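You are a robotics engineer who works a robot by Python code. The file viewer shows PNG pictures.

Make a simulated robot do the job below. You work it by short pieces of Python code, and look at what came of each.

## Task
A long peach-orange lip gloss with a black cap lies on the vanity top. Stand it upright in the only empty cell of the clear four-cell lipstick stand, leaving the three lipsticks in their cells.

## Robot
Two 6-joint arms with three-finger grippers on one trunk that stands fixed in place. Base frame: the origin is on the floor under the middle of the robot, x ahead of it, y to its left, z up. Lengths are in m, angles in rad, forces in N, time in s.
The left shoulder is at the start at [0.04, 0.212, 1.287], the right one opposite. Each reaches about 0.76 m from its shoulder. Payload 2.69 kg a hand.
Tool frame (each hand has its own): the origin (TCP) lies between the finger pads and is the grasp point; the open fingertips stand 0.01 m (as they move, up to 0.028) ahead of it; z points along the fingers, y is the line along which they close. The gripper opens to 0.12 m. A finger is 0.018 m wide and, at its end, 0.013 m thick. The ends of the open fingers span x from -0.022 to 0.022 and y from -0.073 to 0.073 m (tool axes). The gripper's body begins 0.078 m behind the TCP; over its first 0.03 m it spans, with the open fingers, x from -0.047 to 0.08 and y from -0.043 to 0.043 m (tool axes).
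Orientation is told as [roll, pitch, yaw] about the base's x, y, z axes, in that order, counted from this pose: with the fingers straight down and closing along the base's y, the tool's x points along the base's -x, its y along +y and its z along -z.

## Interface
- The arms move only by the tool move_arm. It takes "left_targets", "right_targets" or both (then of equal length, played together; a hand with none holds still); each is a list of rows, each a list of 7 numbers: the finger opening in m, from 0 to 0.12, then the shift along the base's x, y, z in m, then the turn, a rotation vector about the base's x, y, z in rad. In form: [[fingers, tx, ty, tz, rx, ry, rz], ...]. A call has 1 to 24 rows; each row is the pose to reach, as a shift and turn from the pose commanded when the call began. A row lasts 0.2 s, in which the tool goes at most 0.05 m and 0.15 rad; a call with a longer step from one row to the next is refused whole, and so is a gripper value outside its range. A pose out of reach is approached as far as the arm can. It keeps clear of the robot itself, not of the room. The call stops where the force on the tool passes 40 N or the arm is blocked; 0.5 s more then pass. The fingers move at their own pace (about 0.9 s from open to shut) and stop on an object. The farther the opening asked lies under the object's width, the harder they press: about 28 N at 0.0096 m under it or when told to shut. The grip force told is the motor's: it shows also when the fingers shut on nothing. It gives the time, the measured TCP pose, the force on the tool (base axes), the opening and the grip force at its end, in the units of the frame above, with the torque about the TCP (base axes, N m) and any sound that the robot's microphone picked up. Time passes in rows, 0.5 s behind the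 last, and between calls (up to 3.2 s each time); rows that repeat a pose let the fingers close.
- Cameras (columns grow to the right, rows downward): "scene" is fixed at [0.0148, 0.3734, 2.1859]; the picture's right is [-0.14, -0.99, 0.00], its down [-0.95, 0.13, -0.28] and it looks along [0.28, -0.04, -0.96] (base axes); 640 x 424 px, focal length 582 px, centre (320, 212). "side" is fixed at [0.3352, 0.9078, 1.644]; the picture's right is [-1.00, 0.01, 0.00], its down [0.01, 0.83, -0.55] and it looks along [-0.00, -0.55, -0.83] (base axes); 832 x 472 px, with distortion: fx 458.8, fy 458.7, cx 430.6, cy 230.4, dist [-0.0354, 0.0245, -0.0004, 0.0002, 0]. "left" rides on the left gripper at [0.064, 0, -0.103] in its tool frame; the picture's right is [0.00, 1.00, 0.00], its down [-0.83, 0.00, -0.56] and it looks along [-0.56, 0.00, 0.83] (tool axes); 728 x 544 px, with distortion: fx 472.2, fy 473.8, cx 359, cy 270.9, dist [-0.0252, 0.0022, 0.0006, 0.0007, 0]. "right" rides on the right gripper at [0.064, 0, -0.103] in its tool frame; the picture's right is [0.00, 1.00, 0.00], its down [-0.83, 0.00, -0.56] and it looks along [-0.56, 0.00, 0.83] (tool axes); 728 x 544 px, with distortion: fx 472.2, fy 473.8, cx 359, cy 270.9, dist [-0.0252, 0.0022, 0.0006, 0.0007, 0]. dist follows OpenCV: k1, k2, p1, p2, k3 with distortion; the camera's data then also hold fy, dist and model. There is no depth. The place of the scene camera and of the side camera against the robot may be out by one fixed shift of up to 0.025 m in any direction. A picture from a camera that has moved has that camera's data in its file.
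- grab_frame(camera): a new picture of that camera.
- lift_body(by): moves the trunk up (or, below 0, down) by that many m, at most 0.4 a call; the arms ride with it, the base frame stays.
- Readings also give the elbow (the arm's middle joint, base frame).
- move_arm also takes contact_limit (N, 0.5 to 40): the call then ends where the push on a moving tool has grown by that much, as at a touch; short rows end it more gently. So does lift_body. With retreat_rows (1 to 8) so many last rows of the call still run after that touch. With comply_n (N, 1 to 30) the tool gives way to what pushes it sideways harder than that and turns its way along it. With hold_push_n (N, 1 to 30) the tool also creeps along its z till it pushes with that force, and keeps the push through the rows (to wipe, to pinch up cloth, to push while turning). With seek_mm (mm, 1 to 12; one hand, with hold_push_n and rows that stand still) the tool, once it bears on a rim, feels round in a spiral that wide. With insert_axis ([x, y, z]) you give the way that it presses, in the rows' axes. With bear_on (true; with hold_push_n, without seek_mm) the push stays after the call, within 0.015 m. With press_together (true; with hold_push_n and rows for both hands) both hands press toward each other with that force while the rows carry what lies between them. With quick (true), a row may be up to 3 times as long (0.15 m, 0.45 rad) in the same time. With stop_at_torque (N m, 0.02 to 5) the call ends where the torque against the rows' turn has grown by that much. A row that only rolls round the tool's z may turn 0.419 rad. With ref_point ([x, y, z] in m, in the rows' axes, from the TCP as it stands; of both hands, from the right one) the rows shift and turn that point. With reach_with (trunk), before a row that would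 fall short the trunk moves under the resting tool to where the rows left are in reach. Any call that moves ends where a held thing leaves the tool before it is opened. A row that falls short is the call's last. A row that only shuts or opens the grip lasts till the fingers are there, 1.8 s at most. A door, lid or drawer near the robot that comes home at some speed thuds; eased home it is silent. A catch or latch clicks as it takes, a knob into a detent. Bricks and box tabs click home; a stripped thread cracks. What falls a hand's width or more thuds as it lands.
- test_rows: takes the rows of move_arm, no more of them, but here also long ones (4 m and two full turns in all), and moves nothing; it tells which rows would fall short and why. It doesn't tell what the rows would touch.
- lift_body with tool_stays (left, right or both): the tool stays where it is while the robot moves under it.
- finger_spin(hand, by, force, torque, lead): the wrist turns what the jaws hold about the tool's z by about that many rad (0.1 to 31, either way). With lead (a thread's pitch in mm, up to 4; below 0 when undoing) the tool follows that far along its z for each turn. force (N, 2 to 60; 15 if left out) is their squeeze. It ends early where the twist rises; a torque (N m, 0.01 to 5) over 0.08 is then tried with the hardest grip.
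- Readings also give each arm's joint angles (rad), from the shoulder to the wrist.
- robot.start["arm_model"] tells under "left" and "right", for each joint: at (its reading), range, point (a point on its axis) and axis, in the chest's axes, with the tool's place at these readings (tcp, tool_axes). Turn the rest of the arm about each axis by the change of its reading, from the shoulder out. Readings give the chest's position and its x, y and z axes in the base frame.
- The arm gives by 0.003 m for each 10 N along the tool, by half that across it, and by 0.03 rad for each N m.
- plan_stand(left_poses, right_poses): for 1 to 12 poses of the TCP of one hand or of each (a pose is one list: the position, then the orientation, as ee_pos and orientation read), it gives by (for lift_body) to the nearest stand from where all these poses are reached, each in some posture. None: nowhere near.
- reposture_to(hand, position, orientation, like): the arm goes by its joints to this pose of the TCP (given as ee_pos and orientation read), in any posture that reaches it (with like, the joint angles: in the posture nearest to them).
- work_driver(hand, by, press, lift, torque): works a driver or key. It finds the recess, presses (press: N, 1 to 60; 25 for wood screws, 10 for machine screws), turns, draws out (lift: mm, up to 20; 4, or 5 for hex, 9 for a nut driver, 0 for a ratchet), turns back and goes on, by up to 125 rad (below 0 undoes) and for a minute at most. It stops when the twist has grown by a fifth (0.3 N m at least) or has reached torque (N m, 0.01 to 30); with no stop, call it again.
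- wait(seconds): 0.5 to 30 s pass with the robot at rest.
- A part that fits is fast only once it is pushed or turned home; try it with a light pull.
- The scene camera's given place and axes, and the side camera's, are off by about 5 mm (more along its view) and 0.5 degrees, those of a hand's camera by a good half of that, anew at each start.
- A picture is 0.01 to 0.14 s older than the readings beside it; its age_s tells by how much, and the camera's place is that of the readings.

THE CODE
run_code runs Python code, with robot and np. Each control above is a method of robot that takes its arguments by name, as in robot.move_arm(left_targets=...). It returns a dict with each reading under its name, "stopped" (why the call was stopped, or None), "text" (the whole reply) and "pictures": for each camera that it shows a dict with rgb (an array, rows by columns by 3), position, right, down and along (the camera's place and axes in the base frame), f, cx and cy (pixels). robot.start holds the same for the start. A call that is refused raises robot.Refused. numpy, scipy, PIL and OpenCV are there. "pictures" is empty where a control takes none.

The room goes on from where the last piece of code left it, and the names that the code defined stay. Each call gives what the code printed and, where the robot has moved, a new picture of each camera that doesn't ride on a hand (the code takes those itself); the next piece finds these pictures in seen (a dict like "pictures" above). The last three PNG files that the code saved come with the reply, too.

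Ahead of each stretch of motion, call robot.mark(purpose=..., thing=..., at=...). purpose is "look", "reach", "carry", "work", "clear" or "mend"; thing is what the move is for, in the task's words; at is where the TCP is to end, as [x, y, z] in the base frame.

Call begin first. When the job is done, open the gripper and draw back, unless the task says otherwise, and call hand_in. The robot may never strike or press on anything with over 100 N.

Request:
begin()

```text
The code runs in /workdir/runs/start0.
clock: 0.0
left_ee_pos: [0.2954, 0.3429, 1.0715]
left_orientation: [0.002, 0.0, 0.0]
left_ft_force: [0.2, -0.7, -0.1]
left_torque: [0.01, 0.01, -0.01]
left_gripper_width: 0.1199
left_grip_force: 0.1
left_joint angles: [-0.403, 2.248, 0.0, 2.238, 1.855, -0.843, 0.702]
left_elbow: [0.1371, 0.4418, 1.4443]
right_ee_pos: [0.4546, -0.2125, 0.9096]
right_orientation: [0.0, -0.001, -0.001]
right_ft_force: [-0.3, -0.7, 0.4]
right_torque: [-0.02, -0.03, -0.02]
right_gripper_width: 0.1202
right_grip_force: 0.0
right_joint angles: [0.583, 0.0, 0.0, 1.41, 0.0, -1.995, 0.0]
right_elbow: [0.2259, -0.2115, 1.057]
trunk travel left (down, up): [-0.414, 0.083]
chest position: [0.0013, 0.0007, 1.287]
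chest axes: [[1.0, 0.0, -0.0002], [0.0, 1.0, -0.0001], [0.0002, 0.0001, 1.0]]
at 0 s; pictures: scene, side
```

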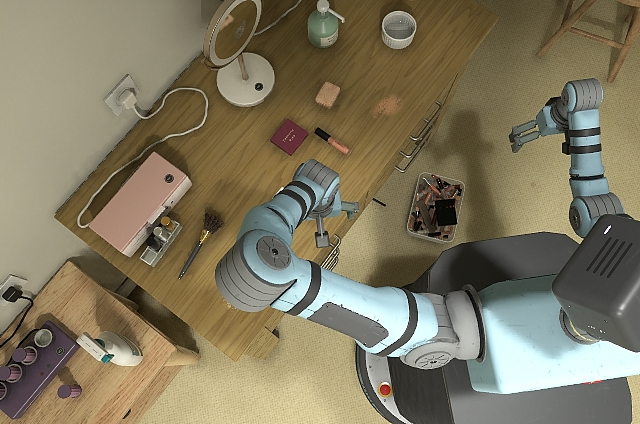

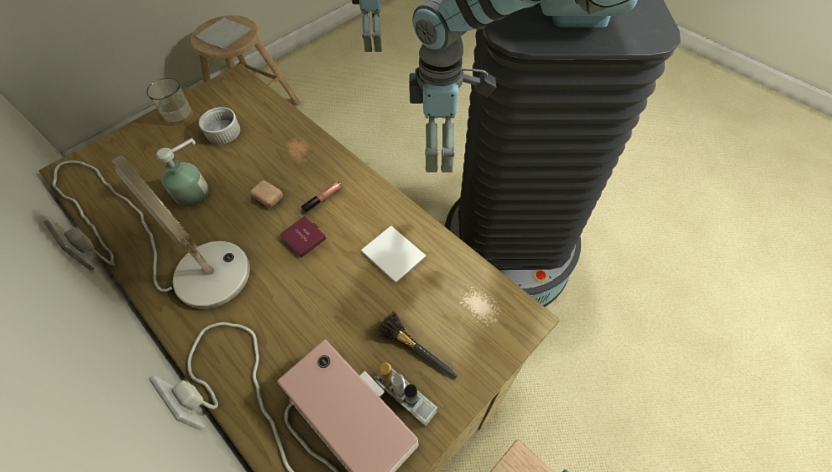

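```python
from PIL import Image
import cv2, json
S=robot.start
print(S.keys())
for k,p in S['pictures'].items():
    print(k,{a:(b if a!='rgb' else b.shape) for a,b in p.items()})
print(S['arm_model'])
def crop(p,box,s,name):
    im=Image.fromarray(p['rgb'] if isinstance(p,dict) else p).crop(box)
    im=im.resize((im.width*s,im.height*s),Image.BICUBIC); im.save(name)
crop(S['pictures']['scene'],(120,190,220,290),9,'a.png')
crop(S['pictures']['side'],(350,340,460,440),9,'b.png')
r=robot.grab_frame(camera='left')
print(r['text'])
L0=r['pictures']['left']
print({a:(b if a!='rgb' else b.shape) for a,b in L0.items()})
Image.fromarray(L0['rgb']).save('c.png')
```

```text
dict_keys(['stopped', 'text', 'clock', 'left_ee_pos', 'left_orientation', 'left_ft_force', 'left_torque', 'left_gripper_width', 'left_grip_force', 'left_joint angles', 'left_elbow', 'right_ee_pos', 'right_orientation', 'right_ft_force', 'right_torque', 'right_gripper_width', 'right_grip_force', 'right_joint angles', 'right_elbow', 'trunk travel left (down, up)', 'chest position', 'chest axes', 'pictures', 'arm_model'])
scene {'position': array([0.0148, 0.3734, 2.1859]), 'right': array([-0.1402, -0.9901,  0.    ]), 'down': array([-0.9498,  0.1345, -0.2825]), 'along': array([ 0.2797, -0.0396, -0.9593]), 'f': 582.5, 'cx': 320.0, 'cy': 212.0, 'age_s': 0.027, 'rgb': (424, 640, 3)}
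right {'position': array([ 0.3903, -0.2126,  1.0129]), 'right': array([-0.0041,  1.    , -0.    ]), 'down': array([0.8304, 0.0034, 0.5571]), 'along': array([ 0.5571,  0.0022, -0.8304]), 'f': 472.2, 'cx': 359.0, 'cy': 270.9, 'fy': 473.8, 'dist': array([-0.0252,  0.0022,  0.0006,  0.0007,  0.    ]), 'model': 'radial', 'age_s': 0.025, 'rgb': (544, 728, 3)}
left {'position': array([0.2309, 0.3462, 1.1748]), 'right': array([ 0.004 ,  1.    , -0.0019]), 'down': array([ 0.8309, -0.0022,  0.5564]), 'along': array([ 0.5564, -0.0039, -0.8309]), 'f': 472.2, 'cx': 359.0, 'cy': 270.9, 'fy': 473.8, 'dist': array([-0.0252,  0.0022,  0.0006,  0.0007,  0.    ]), 'model': 'radial', 'age_s': 0.027, 'rgb': (544, 728, 3)}
side {'position': array([0.3352, 0.9078, 1.644 ]), 'right': array([-1.    ,  0.0077,  0.    ]), 'down': array([ 0.0065,  0.835 , -0.5502]), 'along': array([-0.0043, -0.5502, -0.835 ]), 'f': 458.8, 'cx': 430.6, 'cy': 230.4, 'fy': 458.7, 'dist': array([-0.0354,  0.0245, -0.0004,  0.0002,  0.    ]), 'model': 'radial', 'age_s': 0.027, 'rgb': (472, 832, 3)}
{'left': {'at': [-0.40369, 2.24746, 0.0, 2.23821, 1.85494, -0.84299, 0.70232], 'range': [[-1.15192, 2.96706], [-0.40143, 2.56563], [0.0, 0.0], [0.03491, 2.51327], [-2.86234, 2.86234], [-2.00713, 2.00713], [-3.00197, 3.00197]], 'point': [[0.0398, 0.1472, 0.0001], [0.0398, 0.2119, 0.0001], [0.0614, 0.2804, 0.0508], [0.1374, 0.4404, 0.1581], [0.2021, 0.4205, 0.1131], [0.2947, 0.3421, 0.0051], [0.2947, 0.3421, -0.0499]], 'axis': [[0.0, -1.0, -0.0001], [0.9197, 0.0001, -0.3927], [0.0, 0.0, 0.0], [-0.3061, 0.6263, -0.717], [-0.5701, 0.4825, 0.6649], [-0.646, -0.7634, 0.0001], [-0.0002, 0.0003, 1.0]], 'slides': [False, False, False, False, False, False, False], 'tcp': [0.2947, 0.3421, -0.2153], 'tool_axes': [[-1.0, 0.0, -0.0002], [0.0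, 1.0, -0.0003], [0.0002, -0.0003, -1.0]]}, 'right': {'at': [0.58364, 0.0, 0.0, 1.41092, 0.0, -1.99456, 0.0], 'range': [[-1.15192, 2.96706], [-0.40143, 2.56563], [0.0, 0.0], [0.03491, 2.51327], [-2.86234, 2.86234], [-2.00713, 2.00713], [-3.00197, 3.00197]], 'point': [[0.0398, -0.1476, 0.0001], [0.0398, -0.2122, 0.0001], [0.0883, -0.2122, -0.0733], [0.2245, -0.2122, -0.2292], [0.3056, -0.2122, -0.223], [0.4536, -0.2122, -0.1562], [0.4536, -0.2122, -0.2112]], 'axis': [[0.0, -1.0, -0.0001], [-0.8344, 0.0001, -0.5512], [0.0, 0.0, 0.0], [0.0, -1.0, -0.0001], [0.9115, -0.0001, 0.4113], [0.0, -1.0, -0.0001], [0.0002, 0.0001, -1.0]], 'slides': [False, False, False, False, False, False, False], 'tcp': [0.4537, -0.2122, -0.3766], 'tool_axes': [[-1.0, 0.0001, -0.0002], [0.0001, 1.0, 0.0001], [0.0002, 0.0001, -1.0]]}}
taken
{'position': array([0.2309, 0.3462, 1.1748]), 'right': array([ 0.004 ,  1.    , -0.0019]), 'down': array([ 0.8309, -0.0022,  0.5564]), 'along': array([ 0.5564, -0.0039, -0.8309]), 'f': 472.2, 'cx': 359.0, 'cy': 270.9, 'fy': 473.8, 'dist': array([-0.0252,  0.0022,  0.0006,  0.0007,  0.    ]), 'model': 'radial', 'age_s': 0.027, 'rgb': (544, 728, 3)}
at 0 s; pictures: a.png, b.png, c.png
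```

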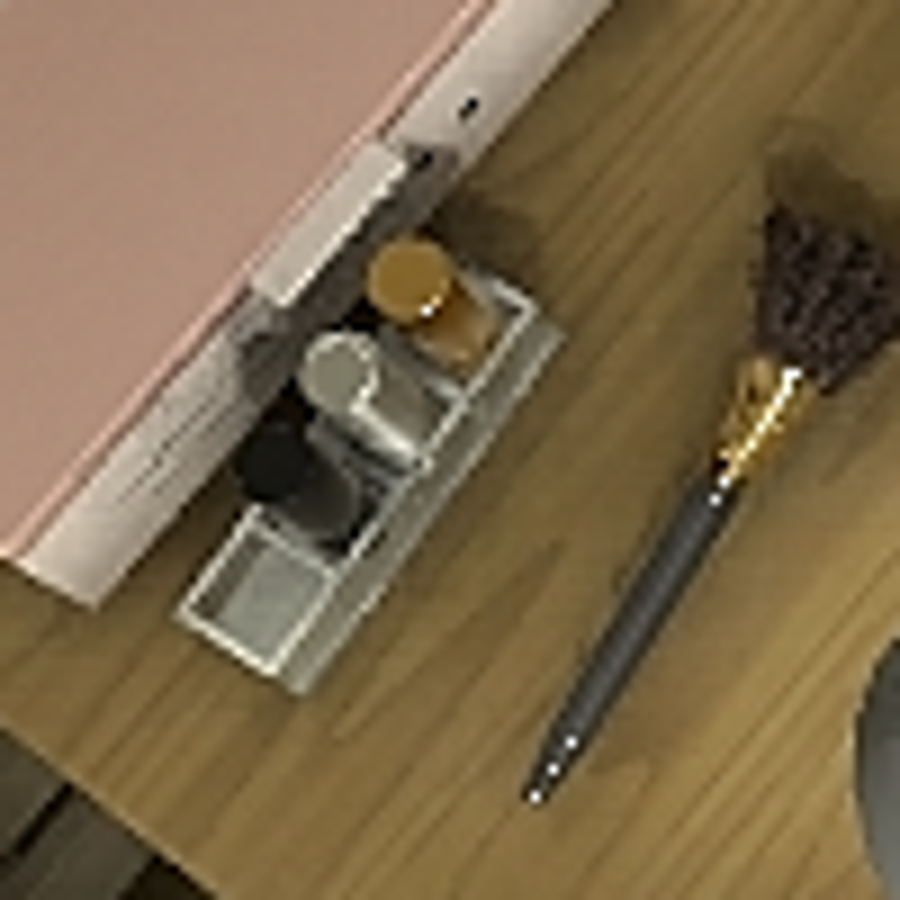

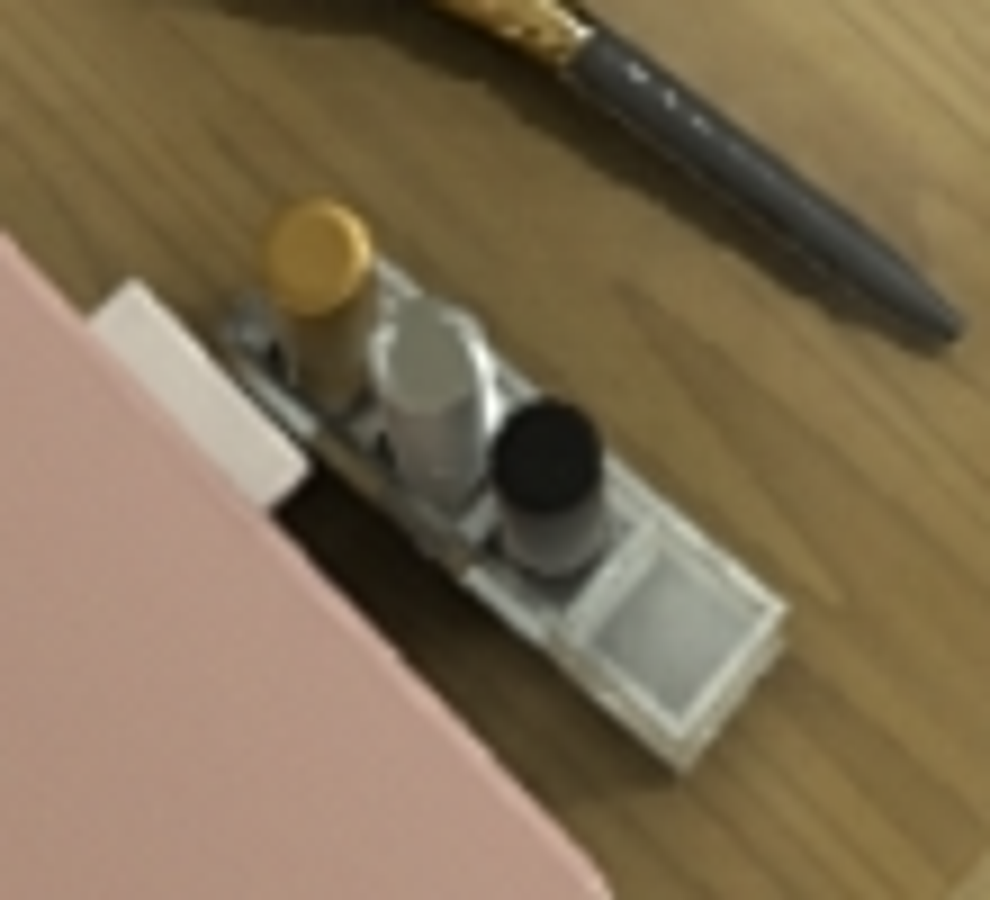

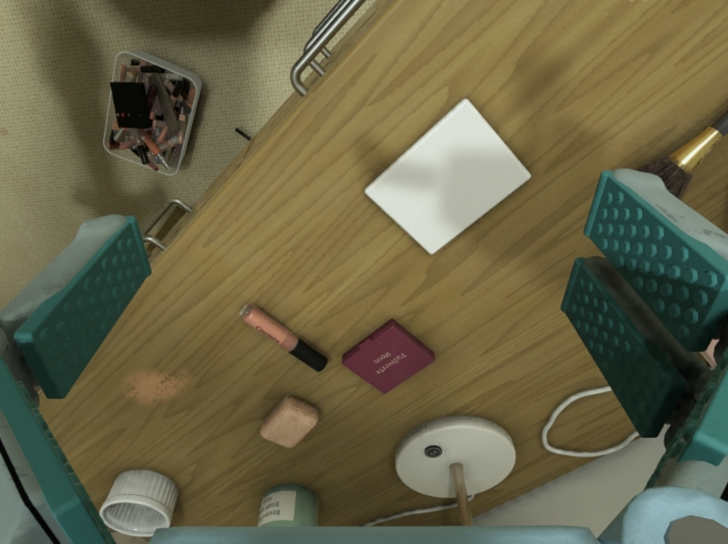

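```python
P0=S['pictures']
crop(P0['scene'],(300,110,370,170),12,'a.png')
crop(P0['side'],(285,165,355,225),12,'b.png')
crop(L0,(225,285,345,385),8,'c.png')
def Kof(p): 
    return np.array([[p['f'],0,p['cx']],[0,p.get('fy',p['f']),p['cy']],[0,0,1.]])
def Rof(p): return np.array([p['right'],p['down'],p['along']])
def ray(p,uv):
    n=cv2.undistortPoints(np.array([[uv]],float),Kof(p),np.array(p.get('dist',np.zeros(5))))[0,0]
    d=Rof(p).T@np.array([n[0],n[1],1]); return np.array(p['position']),d/np.linalg.norm(d)
def proj(p,X):
    X=np.atleast_2d(X).astype(float); c=(X-p['position'])@Rof(p).T
    return cv2.projectPoints(c,np.zeros(3),np.zeros(3),Kof(p),np.array(p.get('dist',np.zeros(5))))[0][:,0]
def tri(obs):
    A=np.zeros((3,3));b=np.zeros(3);rs=[]
    for p,uv in obs:
        o,d=ray(p,uv);M=np.eye(3)-np.outer(d,d);A+=M;b+=M@o;rs.append((o,M))
    X=np.linalg.solve(A,b)
    return X,[round(float(np.linalg.norm(M@(X-o))),4) for o,M in rs]
def onz(p,uv,z):
    o,d=ray(p,uv);return o+d*(z-o[2])/d[2]
np.set_printoptions(precision=4,suppress=True)
```

```text
at 0 s; pictures: a.png, b.png, c.png
```

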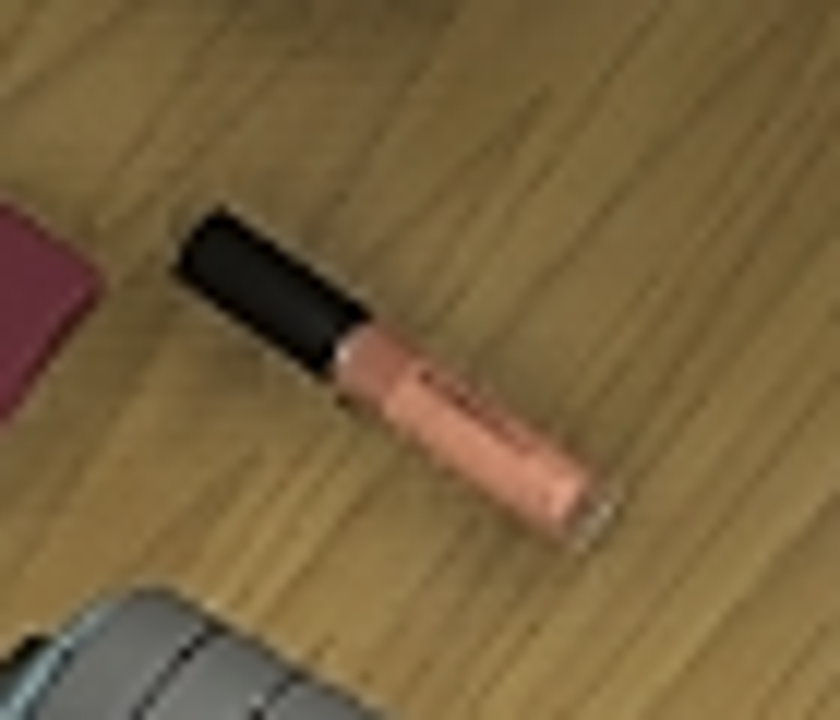

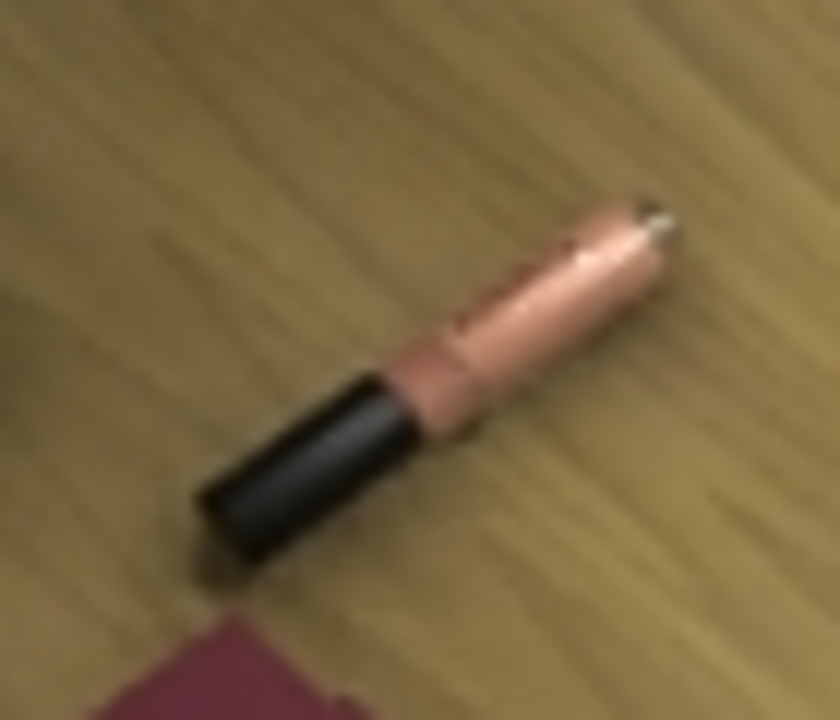

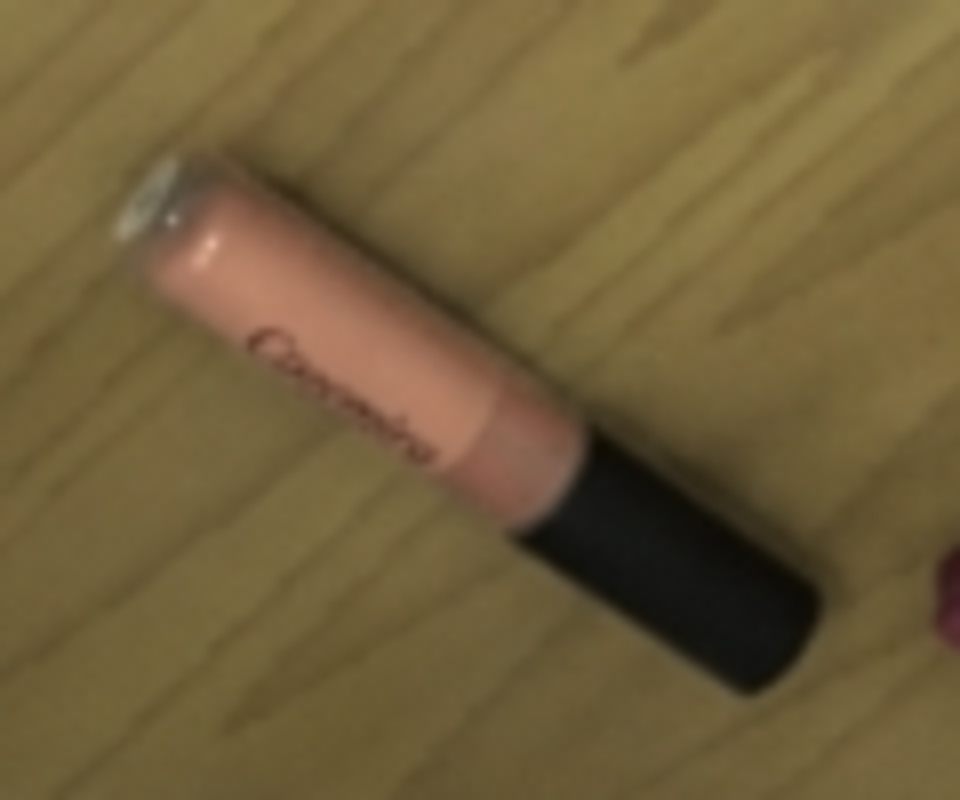

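```python
def c2p(x0,y0,s,X,Y): return (x0+X/s-0.5,y0+Y/s-0.5)
sc,sd=P0['scene'],P0['side']
cap=[(sc,c2p(300,110,12,197,237)),(sd,c2p(285,165,12,222,533)),(L0,c2p(225,285,8,783,642))]
bot=[(sc,c2p(300,110,12,598,522)),(sd,c2p(285,165,12,660,220)),(L0,c2p(225,285,8,155,208))]
for o in (cap,bot):
    print(tri(o),tri(o[:2]),tri(o[1:]),tri([o[0],o[2]]))
crop(sc,(200,0,440,180),5,'a.png')
crop(sd,(160,90,460,320),4,'b.png')
crop(L0,(220,80,560,520),3,'c.png')
```

```text
(array([0.6273, 0.2956, 0.7954]), [0.0148, 0.0086, 0.0135]) (array([0.6253, 0.2977, 0.8148]), [0.0087, 0.0087]) (array([0.6157, 0.2983, 0.7993]), [0.0079, 0.0079]) (array([0.6713, 0.2939, 0.7344]), [0.0022, 0.0022])
(array([0.5507, 0.2185, 0.794 ]), [0.0147, 0.0079, 0.0134]) (array([0.5498, 0.2234, 0.8149]), [0.0079, 0.0079]) (array([0.5413, 0.2199, 0.7955]), [0.0079, 0.0079]) (array([0.5913, 0.2077, 0.7257]), [0.0045, 0.0045])
at 0 s; pictures: a.png, b.png, c.png
```

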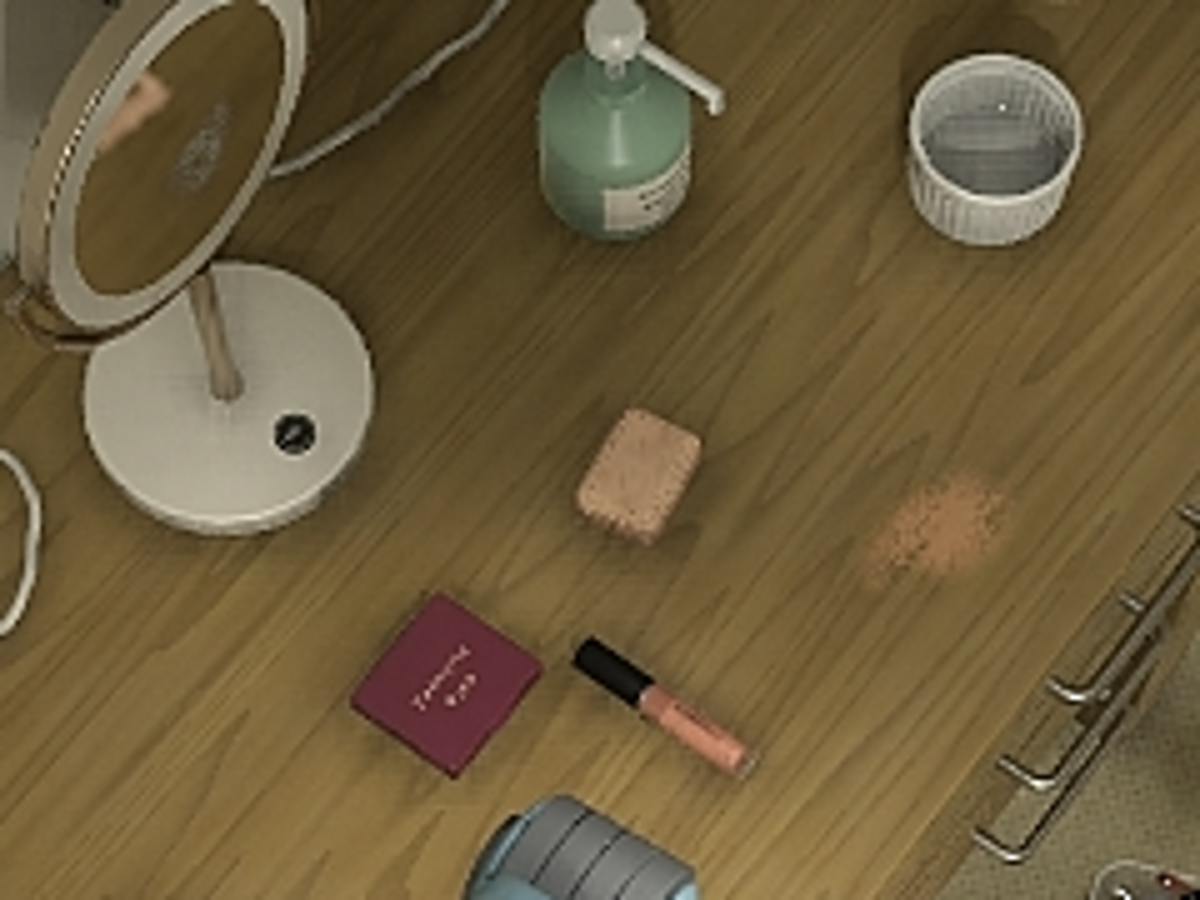

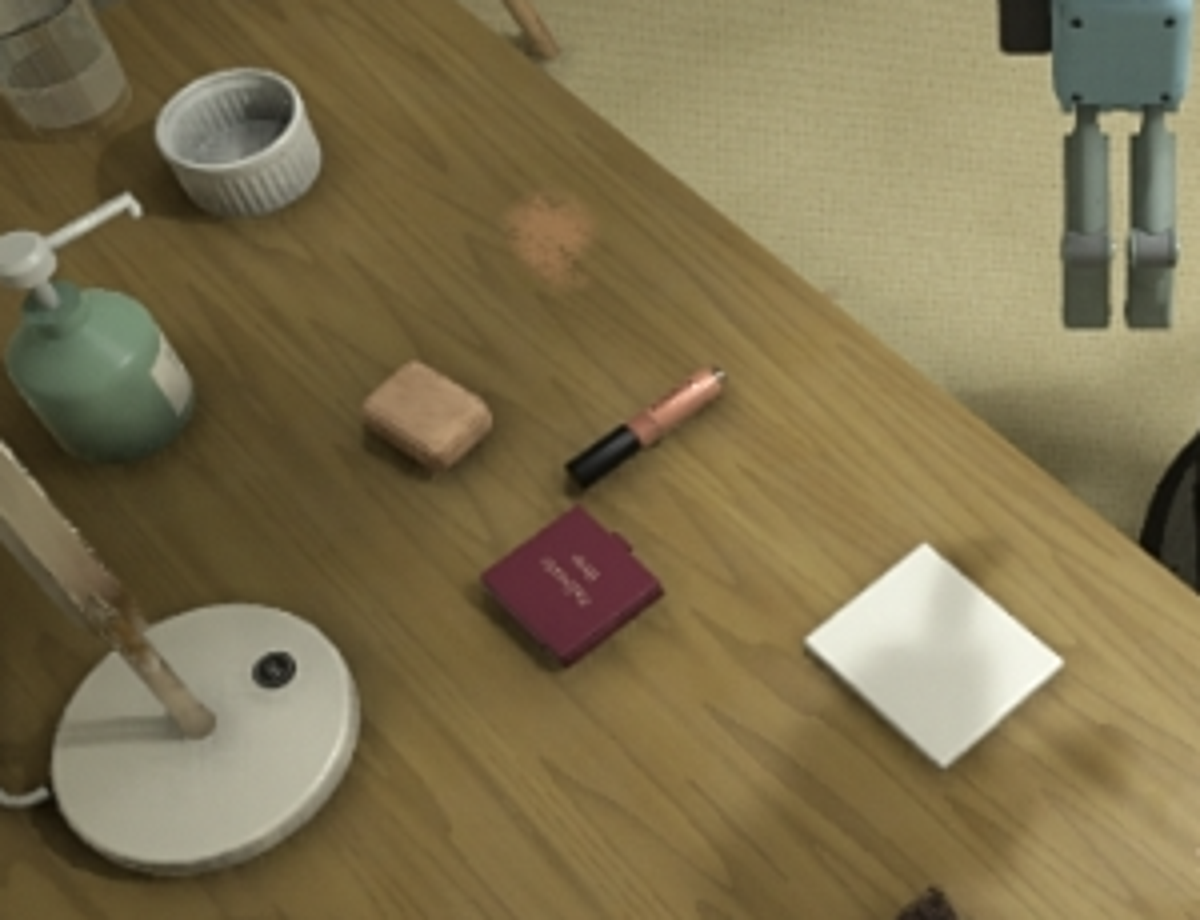

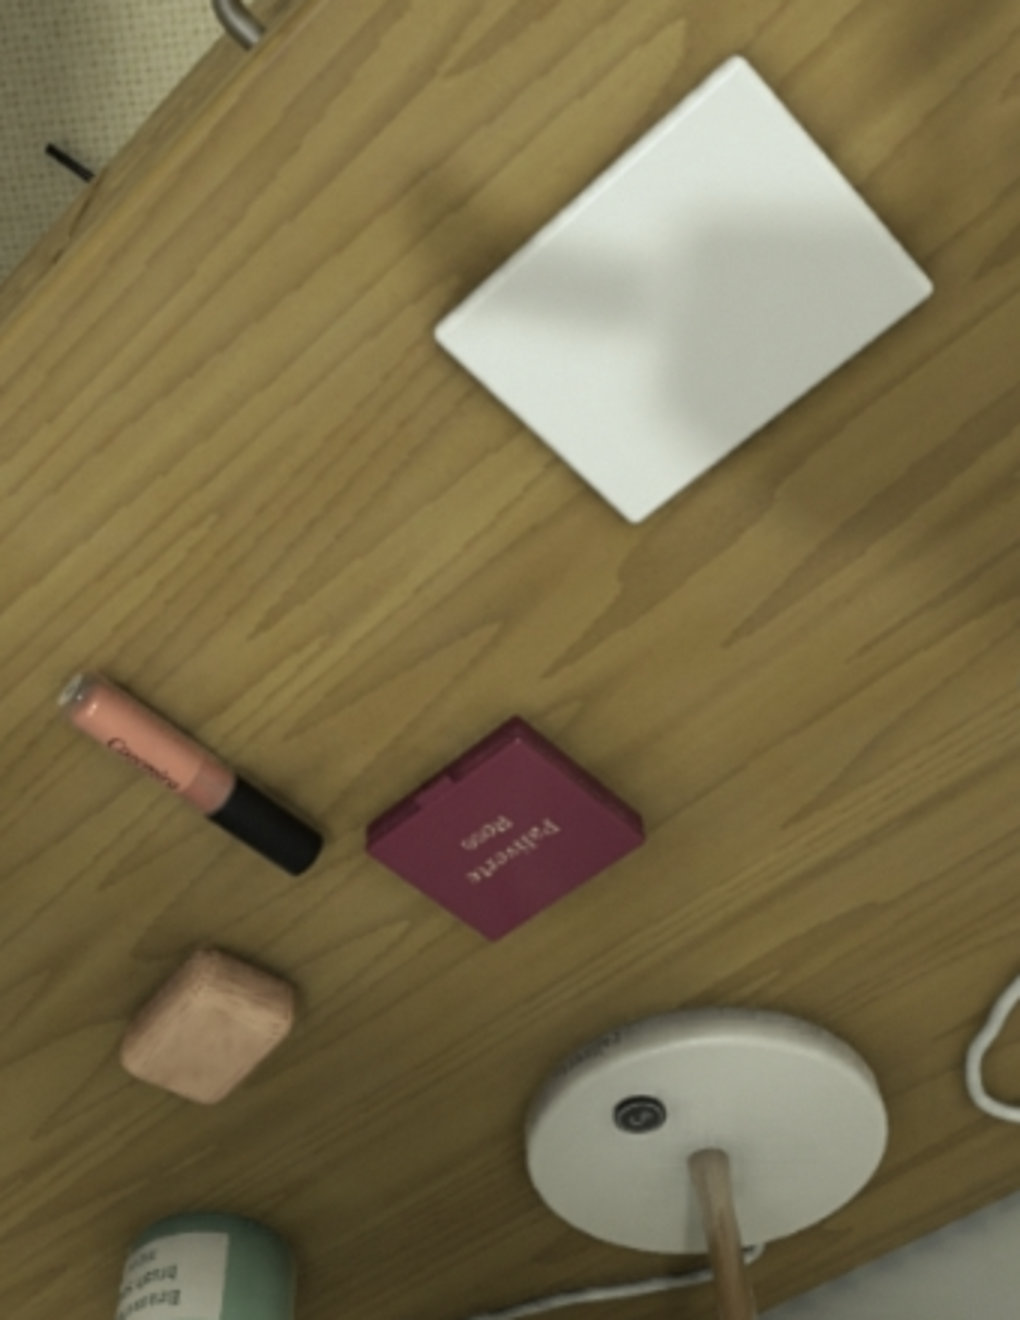

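```python
Image.fromarray(P0['right']['rgb']).save('d.png')
crop(sd,(340,0,510,190),6,'e.png')
crop(sc,(280,140,400,260),8,'f.png')
```

```text
at 0 s; pictures: d.png, e.png, f.png
```

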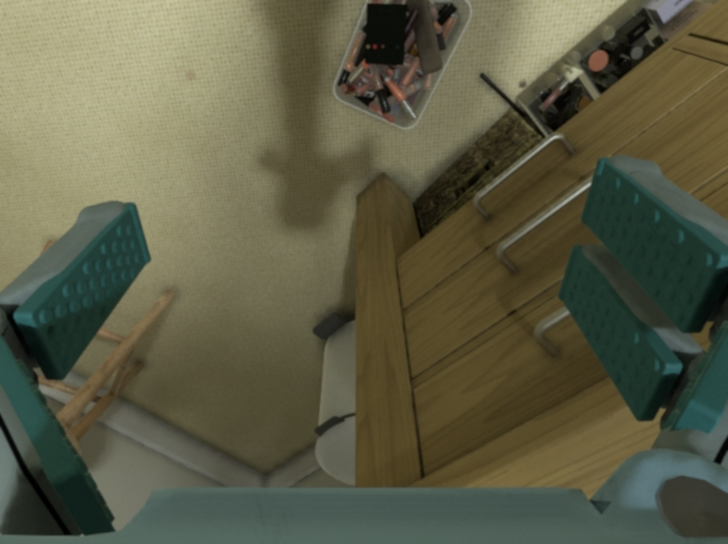

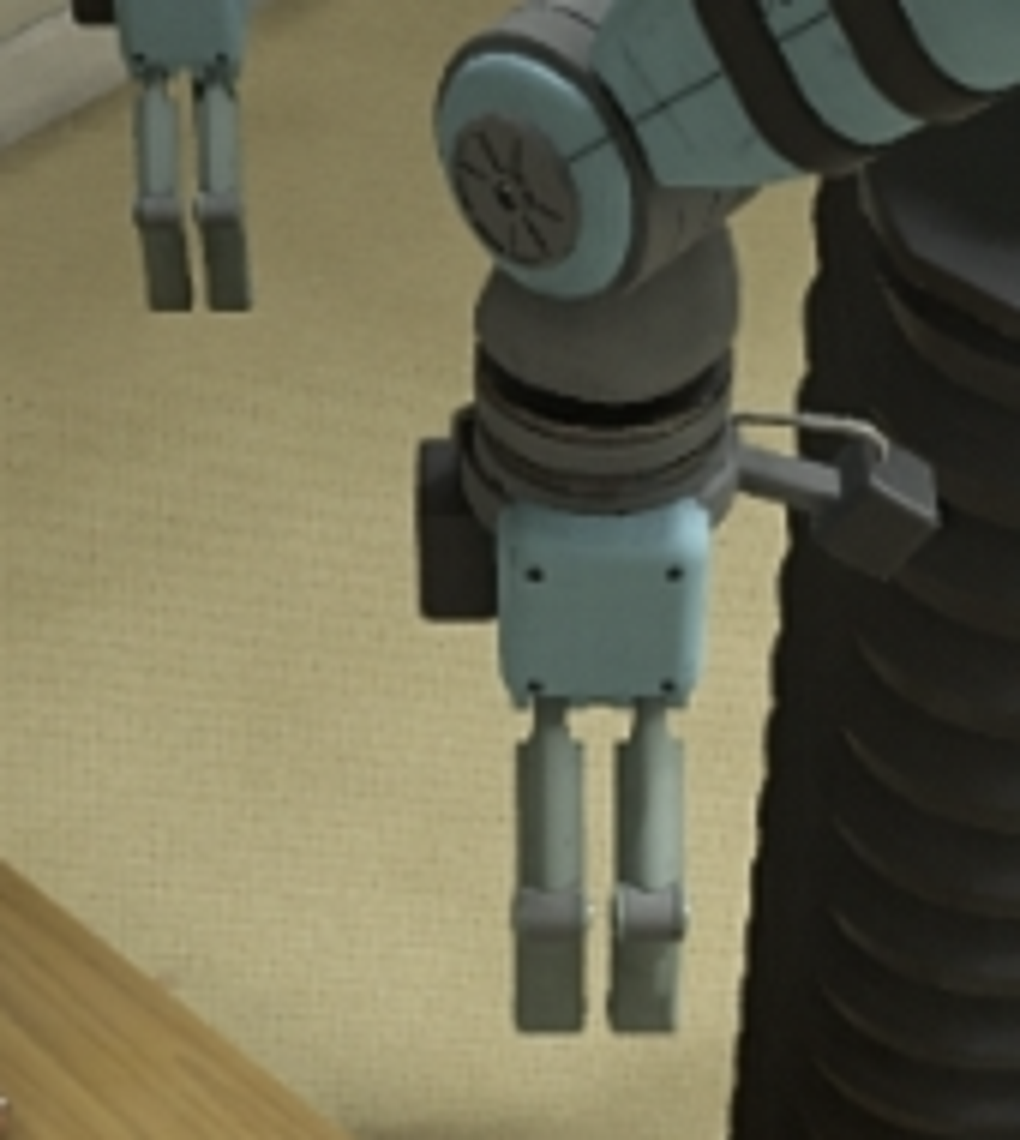

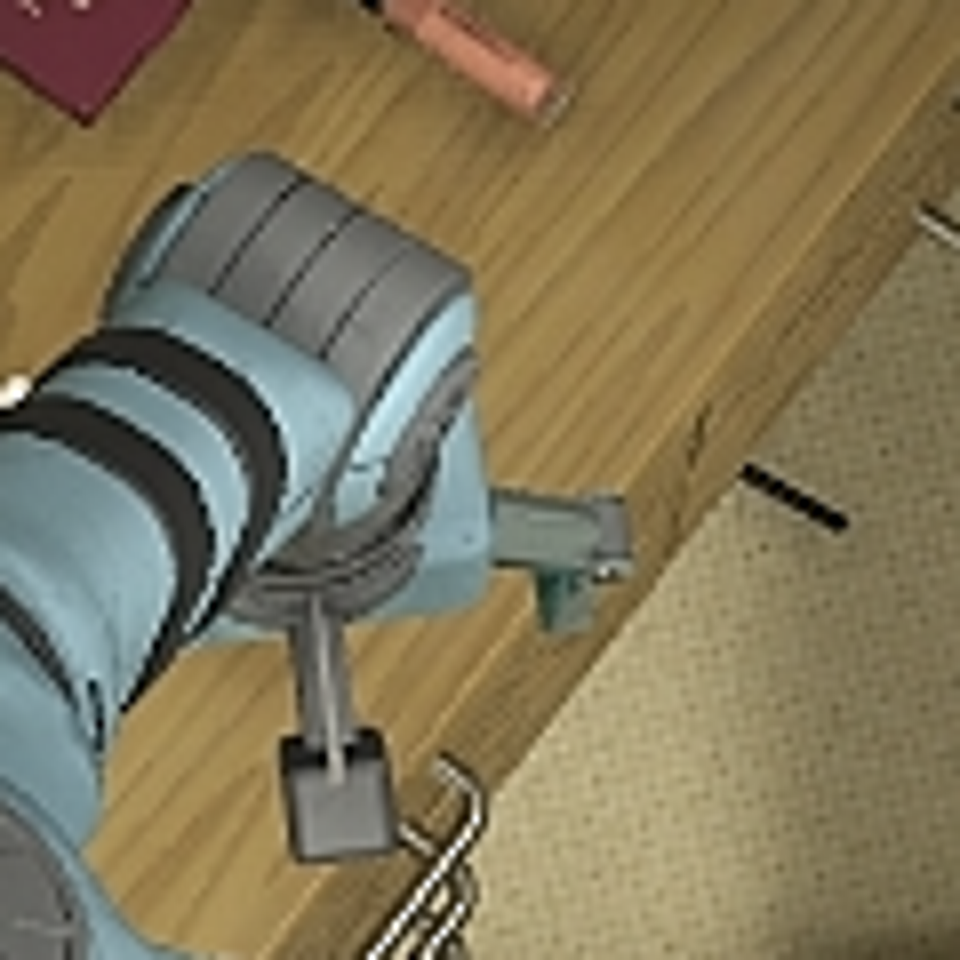

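```python
from scipy.optimize import least_squares
from scipy.spatial.transform import Rotation as Rot
A=lambda X,Y:c2p(200,0,5,X,Y); B=lambda X,Y:c2p(160,90,4,X,Y); C=lambda X,Y:c2p(220,80,3,X,Y)
E=lambda X,Y:c2p(340,0,6,X,Y)
As=lambda X,Y:c2p(120,190,9,X,Y); Bs=lambda X,Y:c2p(350,340,9,X,Y)
cams={'sc':sc,'sd':sd,'L0':L0}
obs={
'cap':{'sc':cap[0][1],'sd':cap[1][1],'L0':cap[2][1]},
'bot':{'sc':bot[0][1],'sd':bot[1][1],'L0':bot[2][1]},
'btn':{'sc':A(295,434),'sd':B(274,669),'L0':C(640,1115)},
'p1':{'sc':A(543,664),'sd':B(579,505),'L0':C(367,848)},
'p2':{'sc':A(437,591),'sd':B(481,578),'L0':C(493,941)},
'p3':{'sc':A(351,703),'sd':B(564,657),'L0':C(645,839)},
'p4':{'sc':A(454,773),'sd':B(662,584),'L0':C(519,737)},
'w1':{'sd':B(925,542),'L0':C(434,334)},
'w2':{'sd':B(805,640),'L0':C(635,524)},
'w3':{'sd':B(944,766),'L0':C(935,289)},
'w4':{'sd':B(1064,661),'L0':C(738,57)},
'gold':{'sc':As(412,279),'sd':Bs(318,254)},
'silv':{'sc':As(339,371),'sd':Bs(428,358)},
'blk':{'sc':As(274,464),'sd':Bs(547,455)},
'c1':{'sc':As(178,615),'sd':Bs(681,738)},
'c2':{'sc':As(272,675),'sd':Bs(789,606)},
'c3':{'sc':As(340,572),'sd':Bs(657,514)},
'c4':{'sc':As(252,512),'sd':Bs(558,636)},
'brush':{'sc':As(530,803),'sd':Bs(958,330)},
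}
known=[('sd',E(515,1031),[0.2954+0.022,0.3429+0.073,1.0615]),('sd',E(677,1031),[0.2954-0.022,0.3429+0.073,1.0615]),
('sd',E(148,310),[0.4546+0.022,-0.2125+0.073,0.8996]),('sd',E(251,310),[0.4546-0.022,-0.2125+0.073,0.8996])]
for c,uv,X in known: print(uv,proj(cams[c],X))
def adj(p,dt,dr):
    q=dict(p);R=Rot.from_rotvec(dr).as_matrix()
    q['position']=p['position']+dt
    for k in('right','down','along'): q[k]=R@p[k]
    return q
def adjlocal(p,dt,dr):
    R=Rof(p).T
    return adj(p,R@dt,R@dr)
def mk(x):
    out={'sc':adj(sc,x[0:3]+x[3:6],x[6:9]),'sd':adj(sd,x[0:3]+x[9:12],x[12:15])}
    for k in cams:
        if k[0]=='L': out[k]=adjlocal(cams[k],x[15:18],x[18:21])
    return out
def BA(sig_own=0.005):
    names=list(obs)
    X0=[tri([(cams[c],uv) for c,uv in obs[n].items()])[0] for n in names]
    sig=np.r_[[0.013]*3,[sig_own]*3,[0.007]*3,[sig_own]*3,[0.007]*3,[0.002]*3,[0.004]*3]
    def f(x):
        cs=mk(x);r=[x[:21]/sig]
        for i,n in enumerate(names):
            for c,uv in obs[n].items(): r.append((proj(cs[c],x[21+3*i:24+3*i])[0]-uv)/0.5)
        for c,uv,X in known: r.append((proj(cs[c],X)[0]-uv)/0.8)
        return np.concatenate(r)
    s=least_squares(f,np.r_[np.zeros(21),np.ravel(X0)],x_scale=0.01)
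    cov=np.linalg.inv(s.jac.T@s.jac);sd_=np.sqrt(np.diag(cov))
    print('cost',s.cost);print(s.x[:21].reshape(-1,3))
    pts={n:s.x[21+3*i:24+3*i] for i,n in enumerate(names)}
    for i,n in enumerate(names): print(n,pts[n],sd_[21+3*i:24+3*i])
    return s.x,mk(s.x),pts
x,CS,pts=BA()
x2,CS2,pts2=BA(0.013)
```

```text
(425.3333333333333, 171.33333333333334) [[439.0892 175.6739]]
(452.3333333333333, 171.33333333333334) [[465.7277 175.5227]]
(364.1666666666667, 51.166666666666664) [[373.6187  53.464 ]]
(381.3333333333333, 51.166666666666664) [[390.3941  53.3441]]
cost 9.508256092817783
[[-0.0196  0.0079 -0.003 ]
 [-0.0021  0.0004 -0.0039]
 [ 0.0006  0.0096 -0.0021]
 [-0.0008  0.0008  0.0035]
 [ 0.0011 -0.0011 -0.0047]
 [-0.0001 -0.0008 -0.0002]
 [ 0.0009  0.0006 -0.0013]]
cap [0.5966 0.3048 0.8076] [0.003  0.0025 0.004 ]
bot [0.5209 0.2308 0.8091] [0.0025 0.0029 0.0042]
btn [0.733  0.4344 0.8179] [0.0041 0.0024 0.0041]
p1 [0.59   0.326  0.8105] [0.0029 0.0024 0.004 ]
p2 [0.6378 0.3725 0.8103] [0.0033 0.0023 0.004 ]
p3 [0.5837 0.4242 0.8121] [0.0029 0.0021 0.0039]
p4 [0.538  0.3782 0.8111] [0.0025 0.0021 0.0039]
w1 [0.3962 0.3493 0.8044] [0.0018 0.0021 0.004 ]
w2 [0.4588 0.4112 0.8047] [0.0021 0.002  0.0038]
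w3 [0.382  0.4879 0.8057] [0.0017 0.002  0.0037]
w4 [0.3202 0.426  0.8046] [0.0015 0.0019 0.0038]
gold [0.39   0.686  0.8747] [0.002  0.0031 0.0052]
silv [0.3686 0.7059 0.8755] [0.002  0.0032 0.0054]
blk [0.3465 0.7238 0.8759] [0.0019 0.0033 0.0056]
c1 [0.3228 0.7638 0.8275] [0.002  0.0036 0.0065]
c2 [0.3025 0.7404 0.8285] [0.0019 0.0035 0.0063]
c3 [0.3277 0.7222 0.8249] [0.002  0.0033 0.0061]
c4 [0.3468 0.7443 0.8246] [0.0021 0.0035 0.0063]
brush [0.2659 0.6816 0.8016] [0.0019 0.0032 0.0061]
cost 8.158353620717588
[[-0.0152  0.0051 -0.0051]
 [-0.0102  0.0026 -0.0093]
 [ 0.0009  0.0056 -0.0011]
 [-0.005   0.0026  0.0042]
 [ 0.0006 -0.0008 -0.0047]
 [ 0.0002 -0.0007 -0.0001]
 [ 0.0007  0.0012 -0.0016]]
cap [0.5956 0.3055 0.8091] [0.0034 0.0026 0.0047]
bot [0.5201 0.2318 0.8106] [0.0027 0.0031 0.0047]
btn [0.7315 0.4347 0.8193] [0.0048 0.0024 0.0047]
p1 [0.5889 0.3266 0.812 ] [0.0033 0.0025 0.0046]
p2 [0.6366 0.373  0.8117] [0.0038 0.0023 0.0046]
p3 [0.5827 0.4245 0.8135] [0.0033 0.0022 0.0045]
p4 [0.5372 0.3786 0.8125] [0.0028 0.0022 0.0045]
w1 [0.3958 0.3497 0.8058] [0.0018 0.0021 0.0045]
w2 [0.4582 0.4115 0.8061] [0.0022 0.002  0.0044]
w3 [0.3817 0.4879 0.807 ] [0.0017 0.002  0.0043]
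w4 [0.3201 0.4262 0.8059] [0.0015 0.0019 0.0043]
gold [0.3898 0.685  0.8741] [0.0021 0.0035 0.0055]
silv [0.3685 0.7048 0.8747] [0.002  0.0036 0.0057]
blk [0.3463 0.7226 0.8749] [0.0019 0.0038 0.0059]
c1 [0.3227 0.7626 0.8266] [0.002  0.0042 0.0068]
c2 [0.3024 0.7392 0.8277] [0.0019 0.004  0.0066]
c3 [0.3277 0.721  0.8243] [0.002  0.0039 0.0064]
c4 [0.3467 0.7431 0.8239] [0.0021 0.004  0.0066]
brush [0.266  0.6805 0.8013] [0.0019 0.0037 0.0064]
at 0 s; pictures: none, as the robot has not moved
```

```python
M=S['arm_model']['left']; q0=np.array(M['at']); RG=np.array(M['range'])
PT=np.array(M['point']);AX=np.array(M['axis']);T0=np.array(M['tcp']);R0=np.array(M['tool_axes']).T
idx=[0,1,3,4,5,6]
def rodr(a,t):
    a=a/np.linalg.norm(a);K=np.array([[0,-a[2],a[1]],[a[2],0,-a[0]],[-a[1],a[0],0]])
    return np.eye(3)+np.sin(t)*K+(1-np.cos(t))*K@K
def fk(q,cz):
    R=np.eye(3);t=np.array([0.0013,0.0007,cz]);P={}
    for i in idx:
        P[i]=R@PT[i]+t
        Ri=rodr(AX[i],q[i]-q0[i]); t=t+R@(PT[i]-Ri@PT[i]);R=R@Ri
    return R@T0+t,R@R0,P
def ik(p,R,cz,qi):
    def f(v):
        q=np.zeros(7);q[idx]=v;pp,RR,_=fk(q,cz)
        return np.r_[pp-p,0.2*Rot.from_matrix(RR@R.T).as_rotvec()]
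    s=least_squares(f,np.clip(np.array(qi)[idx],RG[idx,0]+1e-4,RG[idx,1]-1e-4),bounds=(RG[idx,0],RG[idx,1]),max_nfev=60)
    q=np.zeros(7);q[idx]=s.x;return q,np.linalg.norm(s.fun)
rng=np.random.default_rng(0)
def allik(p,R,cz,n=25):
    out=[]
    for _ in range(n):
        q,e=ik(p,R,cz,rng.uniform(RG[:,0],RG[:,1]))
        if e<5e-4 and not any(np.abs(q-o).max()<0.05 for o in out): out.append(q)
    return out
def Rxz(xv,zv):
    z=np.array(zv,float);z/=np.linalg.norm(z);x=np.array(xv,float);x-=z*(x@z);x/=np.linalg.norm(x)
    return np.c_[x,np.cross(z,x),z]
for e in [0.035,0.1,0.2,0.3,0.4,0.5,0.6,0.7,0.8]:
    q=q0.copy();q[3]=e;_,_,P=fk(q,1.287);print(e,np.linalg.norm(P[5]-P[1]))
zt=0.799
print('table corners',onz(CS['sd'],(558,320),zt),onz(CS['sc'],(235,361),zt),onz(CS['sc'],(54,214),zt),onz(CS['sd'],(243,66),zt))
print('pink',tri([(CS['sc'],(169,178)),(CS['sd'],(323,361))]),tri([(CS['sc'],(122,252)),(CS['sd'],(418,440))]))
a=pts['cap']-pts['bot'];a[2]=0;a/=np.linalg.norm(a);Z=np.array([0,0,1.])
for th in (-5,-8,-12):
  for cz in (1.05,1.12):
    t=np.radians(th);zv=-np.cos(t)*Z-np.sin(t)*a
    g=pts['bot']+a*0.092;R=Rxz(a,zv);p=g-0.02*zv
    print('grasp',th,cz,np.linalg.norm(p-0.2204*zv-[0.041,0.2126,cz]))
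    for q in allik(p,R,cz,15): print('   ',q,fk(q,cz)[2][3])
```

```text
0.035 0.532880128877195
0.1 0.5341029038440397
0.2 0.5348936255597122
0.3 0.5343610287049524
0.4 0.5325064853781574
0.5 0.5293347746141491
0.6 0.524854074399834
0.7 0.5190759482554378
0.8 0.5120153268109562
table corners [0.0617 0.5742 0.799 ] [0.0567 0.5686 0.799 ] [0.4689 0.9732 0.799 ] [ 0.8492 -0.2206  0.799 ]
pink (array([0.4967, 0.6714, 0.8672]), [0.0005, 0.0005]) (array([0.335 , 0.796 , 0.8528]), [0.0007, 0.0007])
grasp -5 1.05 0.5350414647849322
    [ 1.4705  0.1277  0.      0.2146 -0.04   -1.6164 -2.4975] [0.3332 0.25   1.0486]
grasp -5 1.12 0.539781456562677
grasp -8 1.05 0.525121815302134
    [ 1.2949  0.1169  0.      0.5976 -0.0554 -1.7839 -2.4932] [0.3288 0.2469 0.9975]
grasp -8 1.12 0.5301386982227738
    [ 1.2138  0.1143  0.      0.4818 -0.0467 -1.5882 -2.4761] [0.3237 0.2461 1.0444]
grasp -12 1.05 0.5122036666537808
    [ 1.1991  0.0992  0.      0.7995 -0.0994 -1.8361 -2.4912] [0.323  0.2417 0.97  ]
grasp -12 1.12 0.5177399357321931
    [ 1.0974  0.097   0.      0.7223 -0.0892 -1.6594 -2.4656] [0.3134 0.2411 1.0118]
at 0 s; pictures: none, as the robot has not moved
```

```python
cell=np.array([0.325,0.743,0.803])
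for ph in (10,20,35,50,70):
  for cz in (1.08,1.16,1.25):
    t=np.radians(-4);d=np.array([np.cos(np.radians(ph)),np.sin(np.radians(ph)),0])
    zv=np.cos(t)*d-np.sin(t)*Z
    g=cell+Z*0.092;R=Rxz(Z,zv);p=g-0.02*zv
    print('place',ph,cz,p-0.2204*zv,np.linalg.norm(p-0.2204*zv-[0.041,0.2126,cz]))
    for q in allik(p,R,cz,15): print('   ',q,fk(q,cz)[2][3])
```

```text
place 10 1.08 [0.0888 0.7014 0.8782] 0.5309252288816085
    [-0.3116  1.2221  0.      0.4529  0.4653  1.1226 -2.1035] [0.0368 0.4881 0.9764]
    [-0.3103  1.2218  0.      0.452  -2.6778 -1.1228  1.0386] [0.0369 0.4881 0.9763]
place 10 1.16 [0.0888 0.7014 0.8782] 0.5661843442458316
place 10 1.25 [0.0888 0.7014 0.8782] 0.6159409174595711
place 20 1.08 [0.0996 0.661  0.8782] 0.49517060909872995
place 20 1.16 [0.0996 0.661  0.8782] 0.5328011309309517
    [-0.1193  1.0238  0.      0.3845  0.4014  1.0134 -2.2938] [0.0505 0.463  1.0055]
    [ 0.1753  1.      0.      0.0352  0.1125  1.1907 -2.2083] [0.096  0.4593 1.0091]
    [-0.1181  1.0236  0.      0.3832 -2.7414 -1.0138  0.8483] [0.0507 0.463  1.0054]
place 20 1.25 [0.0996 0.661  0.8782] 0.5854020389895794
place 35 1.08 [0.1286 0.6054 0.8782] 0.45022941542760136
place 35 1.16 [0.1286 0.6054 0.8782] 0.4913141963371032
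    [-0.5286  1.1009  0.      1.0264 -1.708  -0.7566  0.0327] [-0.0019  0.474   1.0316]
place 35 1.25 [0.1286 0.6054 0.8782] 0.5479125310250071
place 50 1.08 [0.1709 0.5593 0.8782] 0.42162425592804653
place 50 1.16 [0.1709 0.5593 0.8782] 0.4652420081989296
    [-0.4808  1.0692  0.      1.2473  1.9871  0.8409  2.558 ] [0.0005 0.4697 1.0224]
    [-0.4806  1.0691  0.      1.2473 -1.1545 -0.8407 -0.5837] [0.0005 0.4697 1.0224]
place 50 1.25 [0.1709 0.5593 0.8782] 0.5246604886255765
    [-0.0283  0.7552  0.      0.6021 -1.9785 -0.7361 -0.0858] [0.0628 0.4136 1.036 ]
place 70 1.08 [0.243  0.5176 0.8782] 0.4178045941200797
    [-0.4182  1.2461  0.      1.5667 -0.5378 -1.2797 -1.1074] [0.0285 0.4905 0.9835]
    [-0.4186  1.2463  0.      1.5668  2.6039  1.28    2.0345] [0.0285 0.4905 0.9835]
    [-1.1519  1.8939  0.      1.5672 -0.0249 -1.4915 -0.3934] [0.1374 0.4906 1.0927]
place 70 1.16 [0.243  0.5176 0.8782] 0.46178327370525074
    [-0.1759  0.8992  0.      1.2737  2.2308  1.046   2.0284] [0.0365 0.4421 0.9757]
    [-0.1757  0.8992  0.      1.2736 -0.9108 -1.0458 -1.1133] [0.0366 0.4421 0.9757]
place 70 1.25 [0.243  0.5176 0.8782] 0.5215959106490333
    [ 0.1299  0.6574  0.      0.6582 -1.4872 -0.8629 -0.6853] [0.0987 0.3918 1.0237]
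    [0.1297 0.6575 0.     0.6585 1.6547 0.8631 2.4562] [0.0986 0.3918 1.0237]
at 0 s; pictures: none, as the robot has not moved
```

```python
Rd=np.diag([-1.,1,-1])
def rpy2R(o): return Rot.from_euler('xyz',o).as_matrix()@Rd
def R2rpy(R): return Rot.from_matrix(R@Rd.T).as_euler('xyz')
n=np.cross(Z,a)
def graspR(a,th=6.5,ro=3):
    n=np.cross(Z,a)
    return Rxz(a,-Z+np.tan(np.radians(th))*a-np.tan(np.radians(ro))*n)
Rg=graspR(a); g=pts['bot']+a*0.096; g[2]=0.808; pg=g-0.023*Rg[:,2]
print(pg,R2rpy(Rg))
for cz in (1.06,1.08,1.10): print(cz,ik(pg,Rg,cz,[1.3,.1,0,.5,0,-1.7,-2.5]))
ph=pg-0.075*Rg[:,2]+Z*0.205
qh,e=ik(ph,Rg,1.287,[1.3,.1,0,.5,0,-1.7,-2.5]);print(ph,qh,e)
for t in np.linspace(0,1,11):
    p,R,P=fk(q0+(qh-q0)*t,1.287);print(p,R[:,2],P[3],P[5])
print(robot.plan_stand(left_poses=[list(pg)+list(R2rpy(Rg))])['text'])
Rs=rpy2R(S['left_orientation']);ps=np.array(S['left_ee_pos'])
print(robot.test_rows(left_targets=[[0.05,*(ph-ps),*Rot.from_matrix(Rg@Rs.T).as_rotvec()]])['text'])
print('mirror',tri([(CS['sc'],A(14,303)),(CS['sd'],B(95,610))]), tri([(CS['sc'],A(228,385)),(CS['sd'],B(200,722))]))
print('pump',tri([(CS['sc'],A(612,25)),(CS['sd'],B(22,250))]), tri([(CS['sc'],A(714,92)),(CS['sd'],B(128,198))]))
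```

```text
[0.5869 0.2969 0.8308] [ 0.0527  0.1131 -2.3617]
1.06 (array([ 1.2828,  0.1486,  0.    ,  0.5892,  0.0171, -1.7528, -2.5005]), np.float64(1.0877417381511677e-10))
1.08 (array([ 1.2516,  0.148 ,  0.    ,  0.5732,  0.021 , -1.706 , -2.4984]), np.float64(2.2474280179378219e-10))
1.1 (array([ 1.2287,  0.147 ,  0.    ,  0.5394,  0.0235, -1.6495, -2.497 ]), np.float64(1.6216509753126022e-11))
[0.5781 0.2938 1.1102] [ 1.3264  0.147   0.      0.7189  0.011  -1.9257 -2.5007] 7.82092929799196e-12
[0.296  0.3428 1.0717] [ 0.0002 -0.0003 -1.    ] [0.1387 0.4411 1.4451] [0.296  0.3428 1.2921]
[0.3595 0.4009 1.1045] [ 0.2509  0.0459 -0.9669] [0.0982 0.4744 1.4092] [0.3042 0.3907 1.3176]
[0.4003 0.4653 1.1346] [ 0.4328  0.1189 -0.8936] [0.0731 0.4961 1.3599] [0.3049 0.439  1.3315]
[0.4224 0.526  1.1492] [ 0.5331  0.1978 -0.8226] [0.0671 0.5054 1.3039] [0.3049 0.4824 1.3305]
[0.4359 0.5715 1.1422] [ 0.562   0.2557 -0.7866] [0.0812 0.5018 1.2493] [0.312  0.5151 1.3156]
[0.4517 0.5913 1.1169] [ 0.5418  0.2703 -0.7959] [0.1135 0.4856 1.2037] [0.3323 0.5317 1.2923]
[0.4765 0.5793 1.0846] [ 0.4922  0.2333 -0.8387] [0.1592 0.4573 1.1735] [0.368  0.5279 1.2694]
[0.5098 0.5355 1.0594] [ 0.4218  0.1572 -0.8929] [0.2112 0.4182 1.1627] [0.4168 0.5008 1.2562]
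[0.5442 0.4659 1.0531] [ 0.3315  0.0734 -0.9406] [0.2619 0.3701 1.1725] [0.4711 0.4497 1.2604]
[0.5697 0.3813 1.0707] [ 0.2247  0.0228 -0.9742] [0.3034 0.3151 1.2012] [0.5202 0.3763 1.2854]
[0.5781 0.2938 1.1102] [ 0.1172  0.0418 -0.9922] [0.3292 0.2556 1.2439] [0.5522 0.2846 1.3289]
by: None
left hand would fall short: row 1 (row 1: joint 2 at its end (1 is at the shoulder); short by 0.233 m and 1.902 rad; another posture of the arm reaches the last pose; with reach_with the robot looks for a place from which the rows are in reach)
mirror (array([0.6915, 0.5405, 1.0465]), [0.002, 0.002]) (array([0.7636, 0.4662, 0.821 ]), [0.0005, 0.0005])
pump (array([0.8637, 0.2508, 0.9417]), [0.0009, 0.0009]) (array([0.8242, 0.2058, 0.9335]), [0.0013, 0.0013])
at 0 s; pictures: scene, side
```

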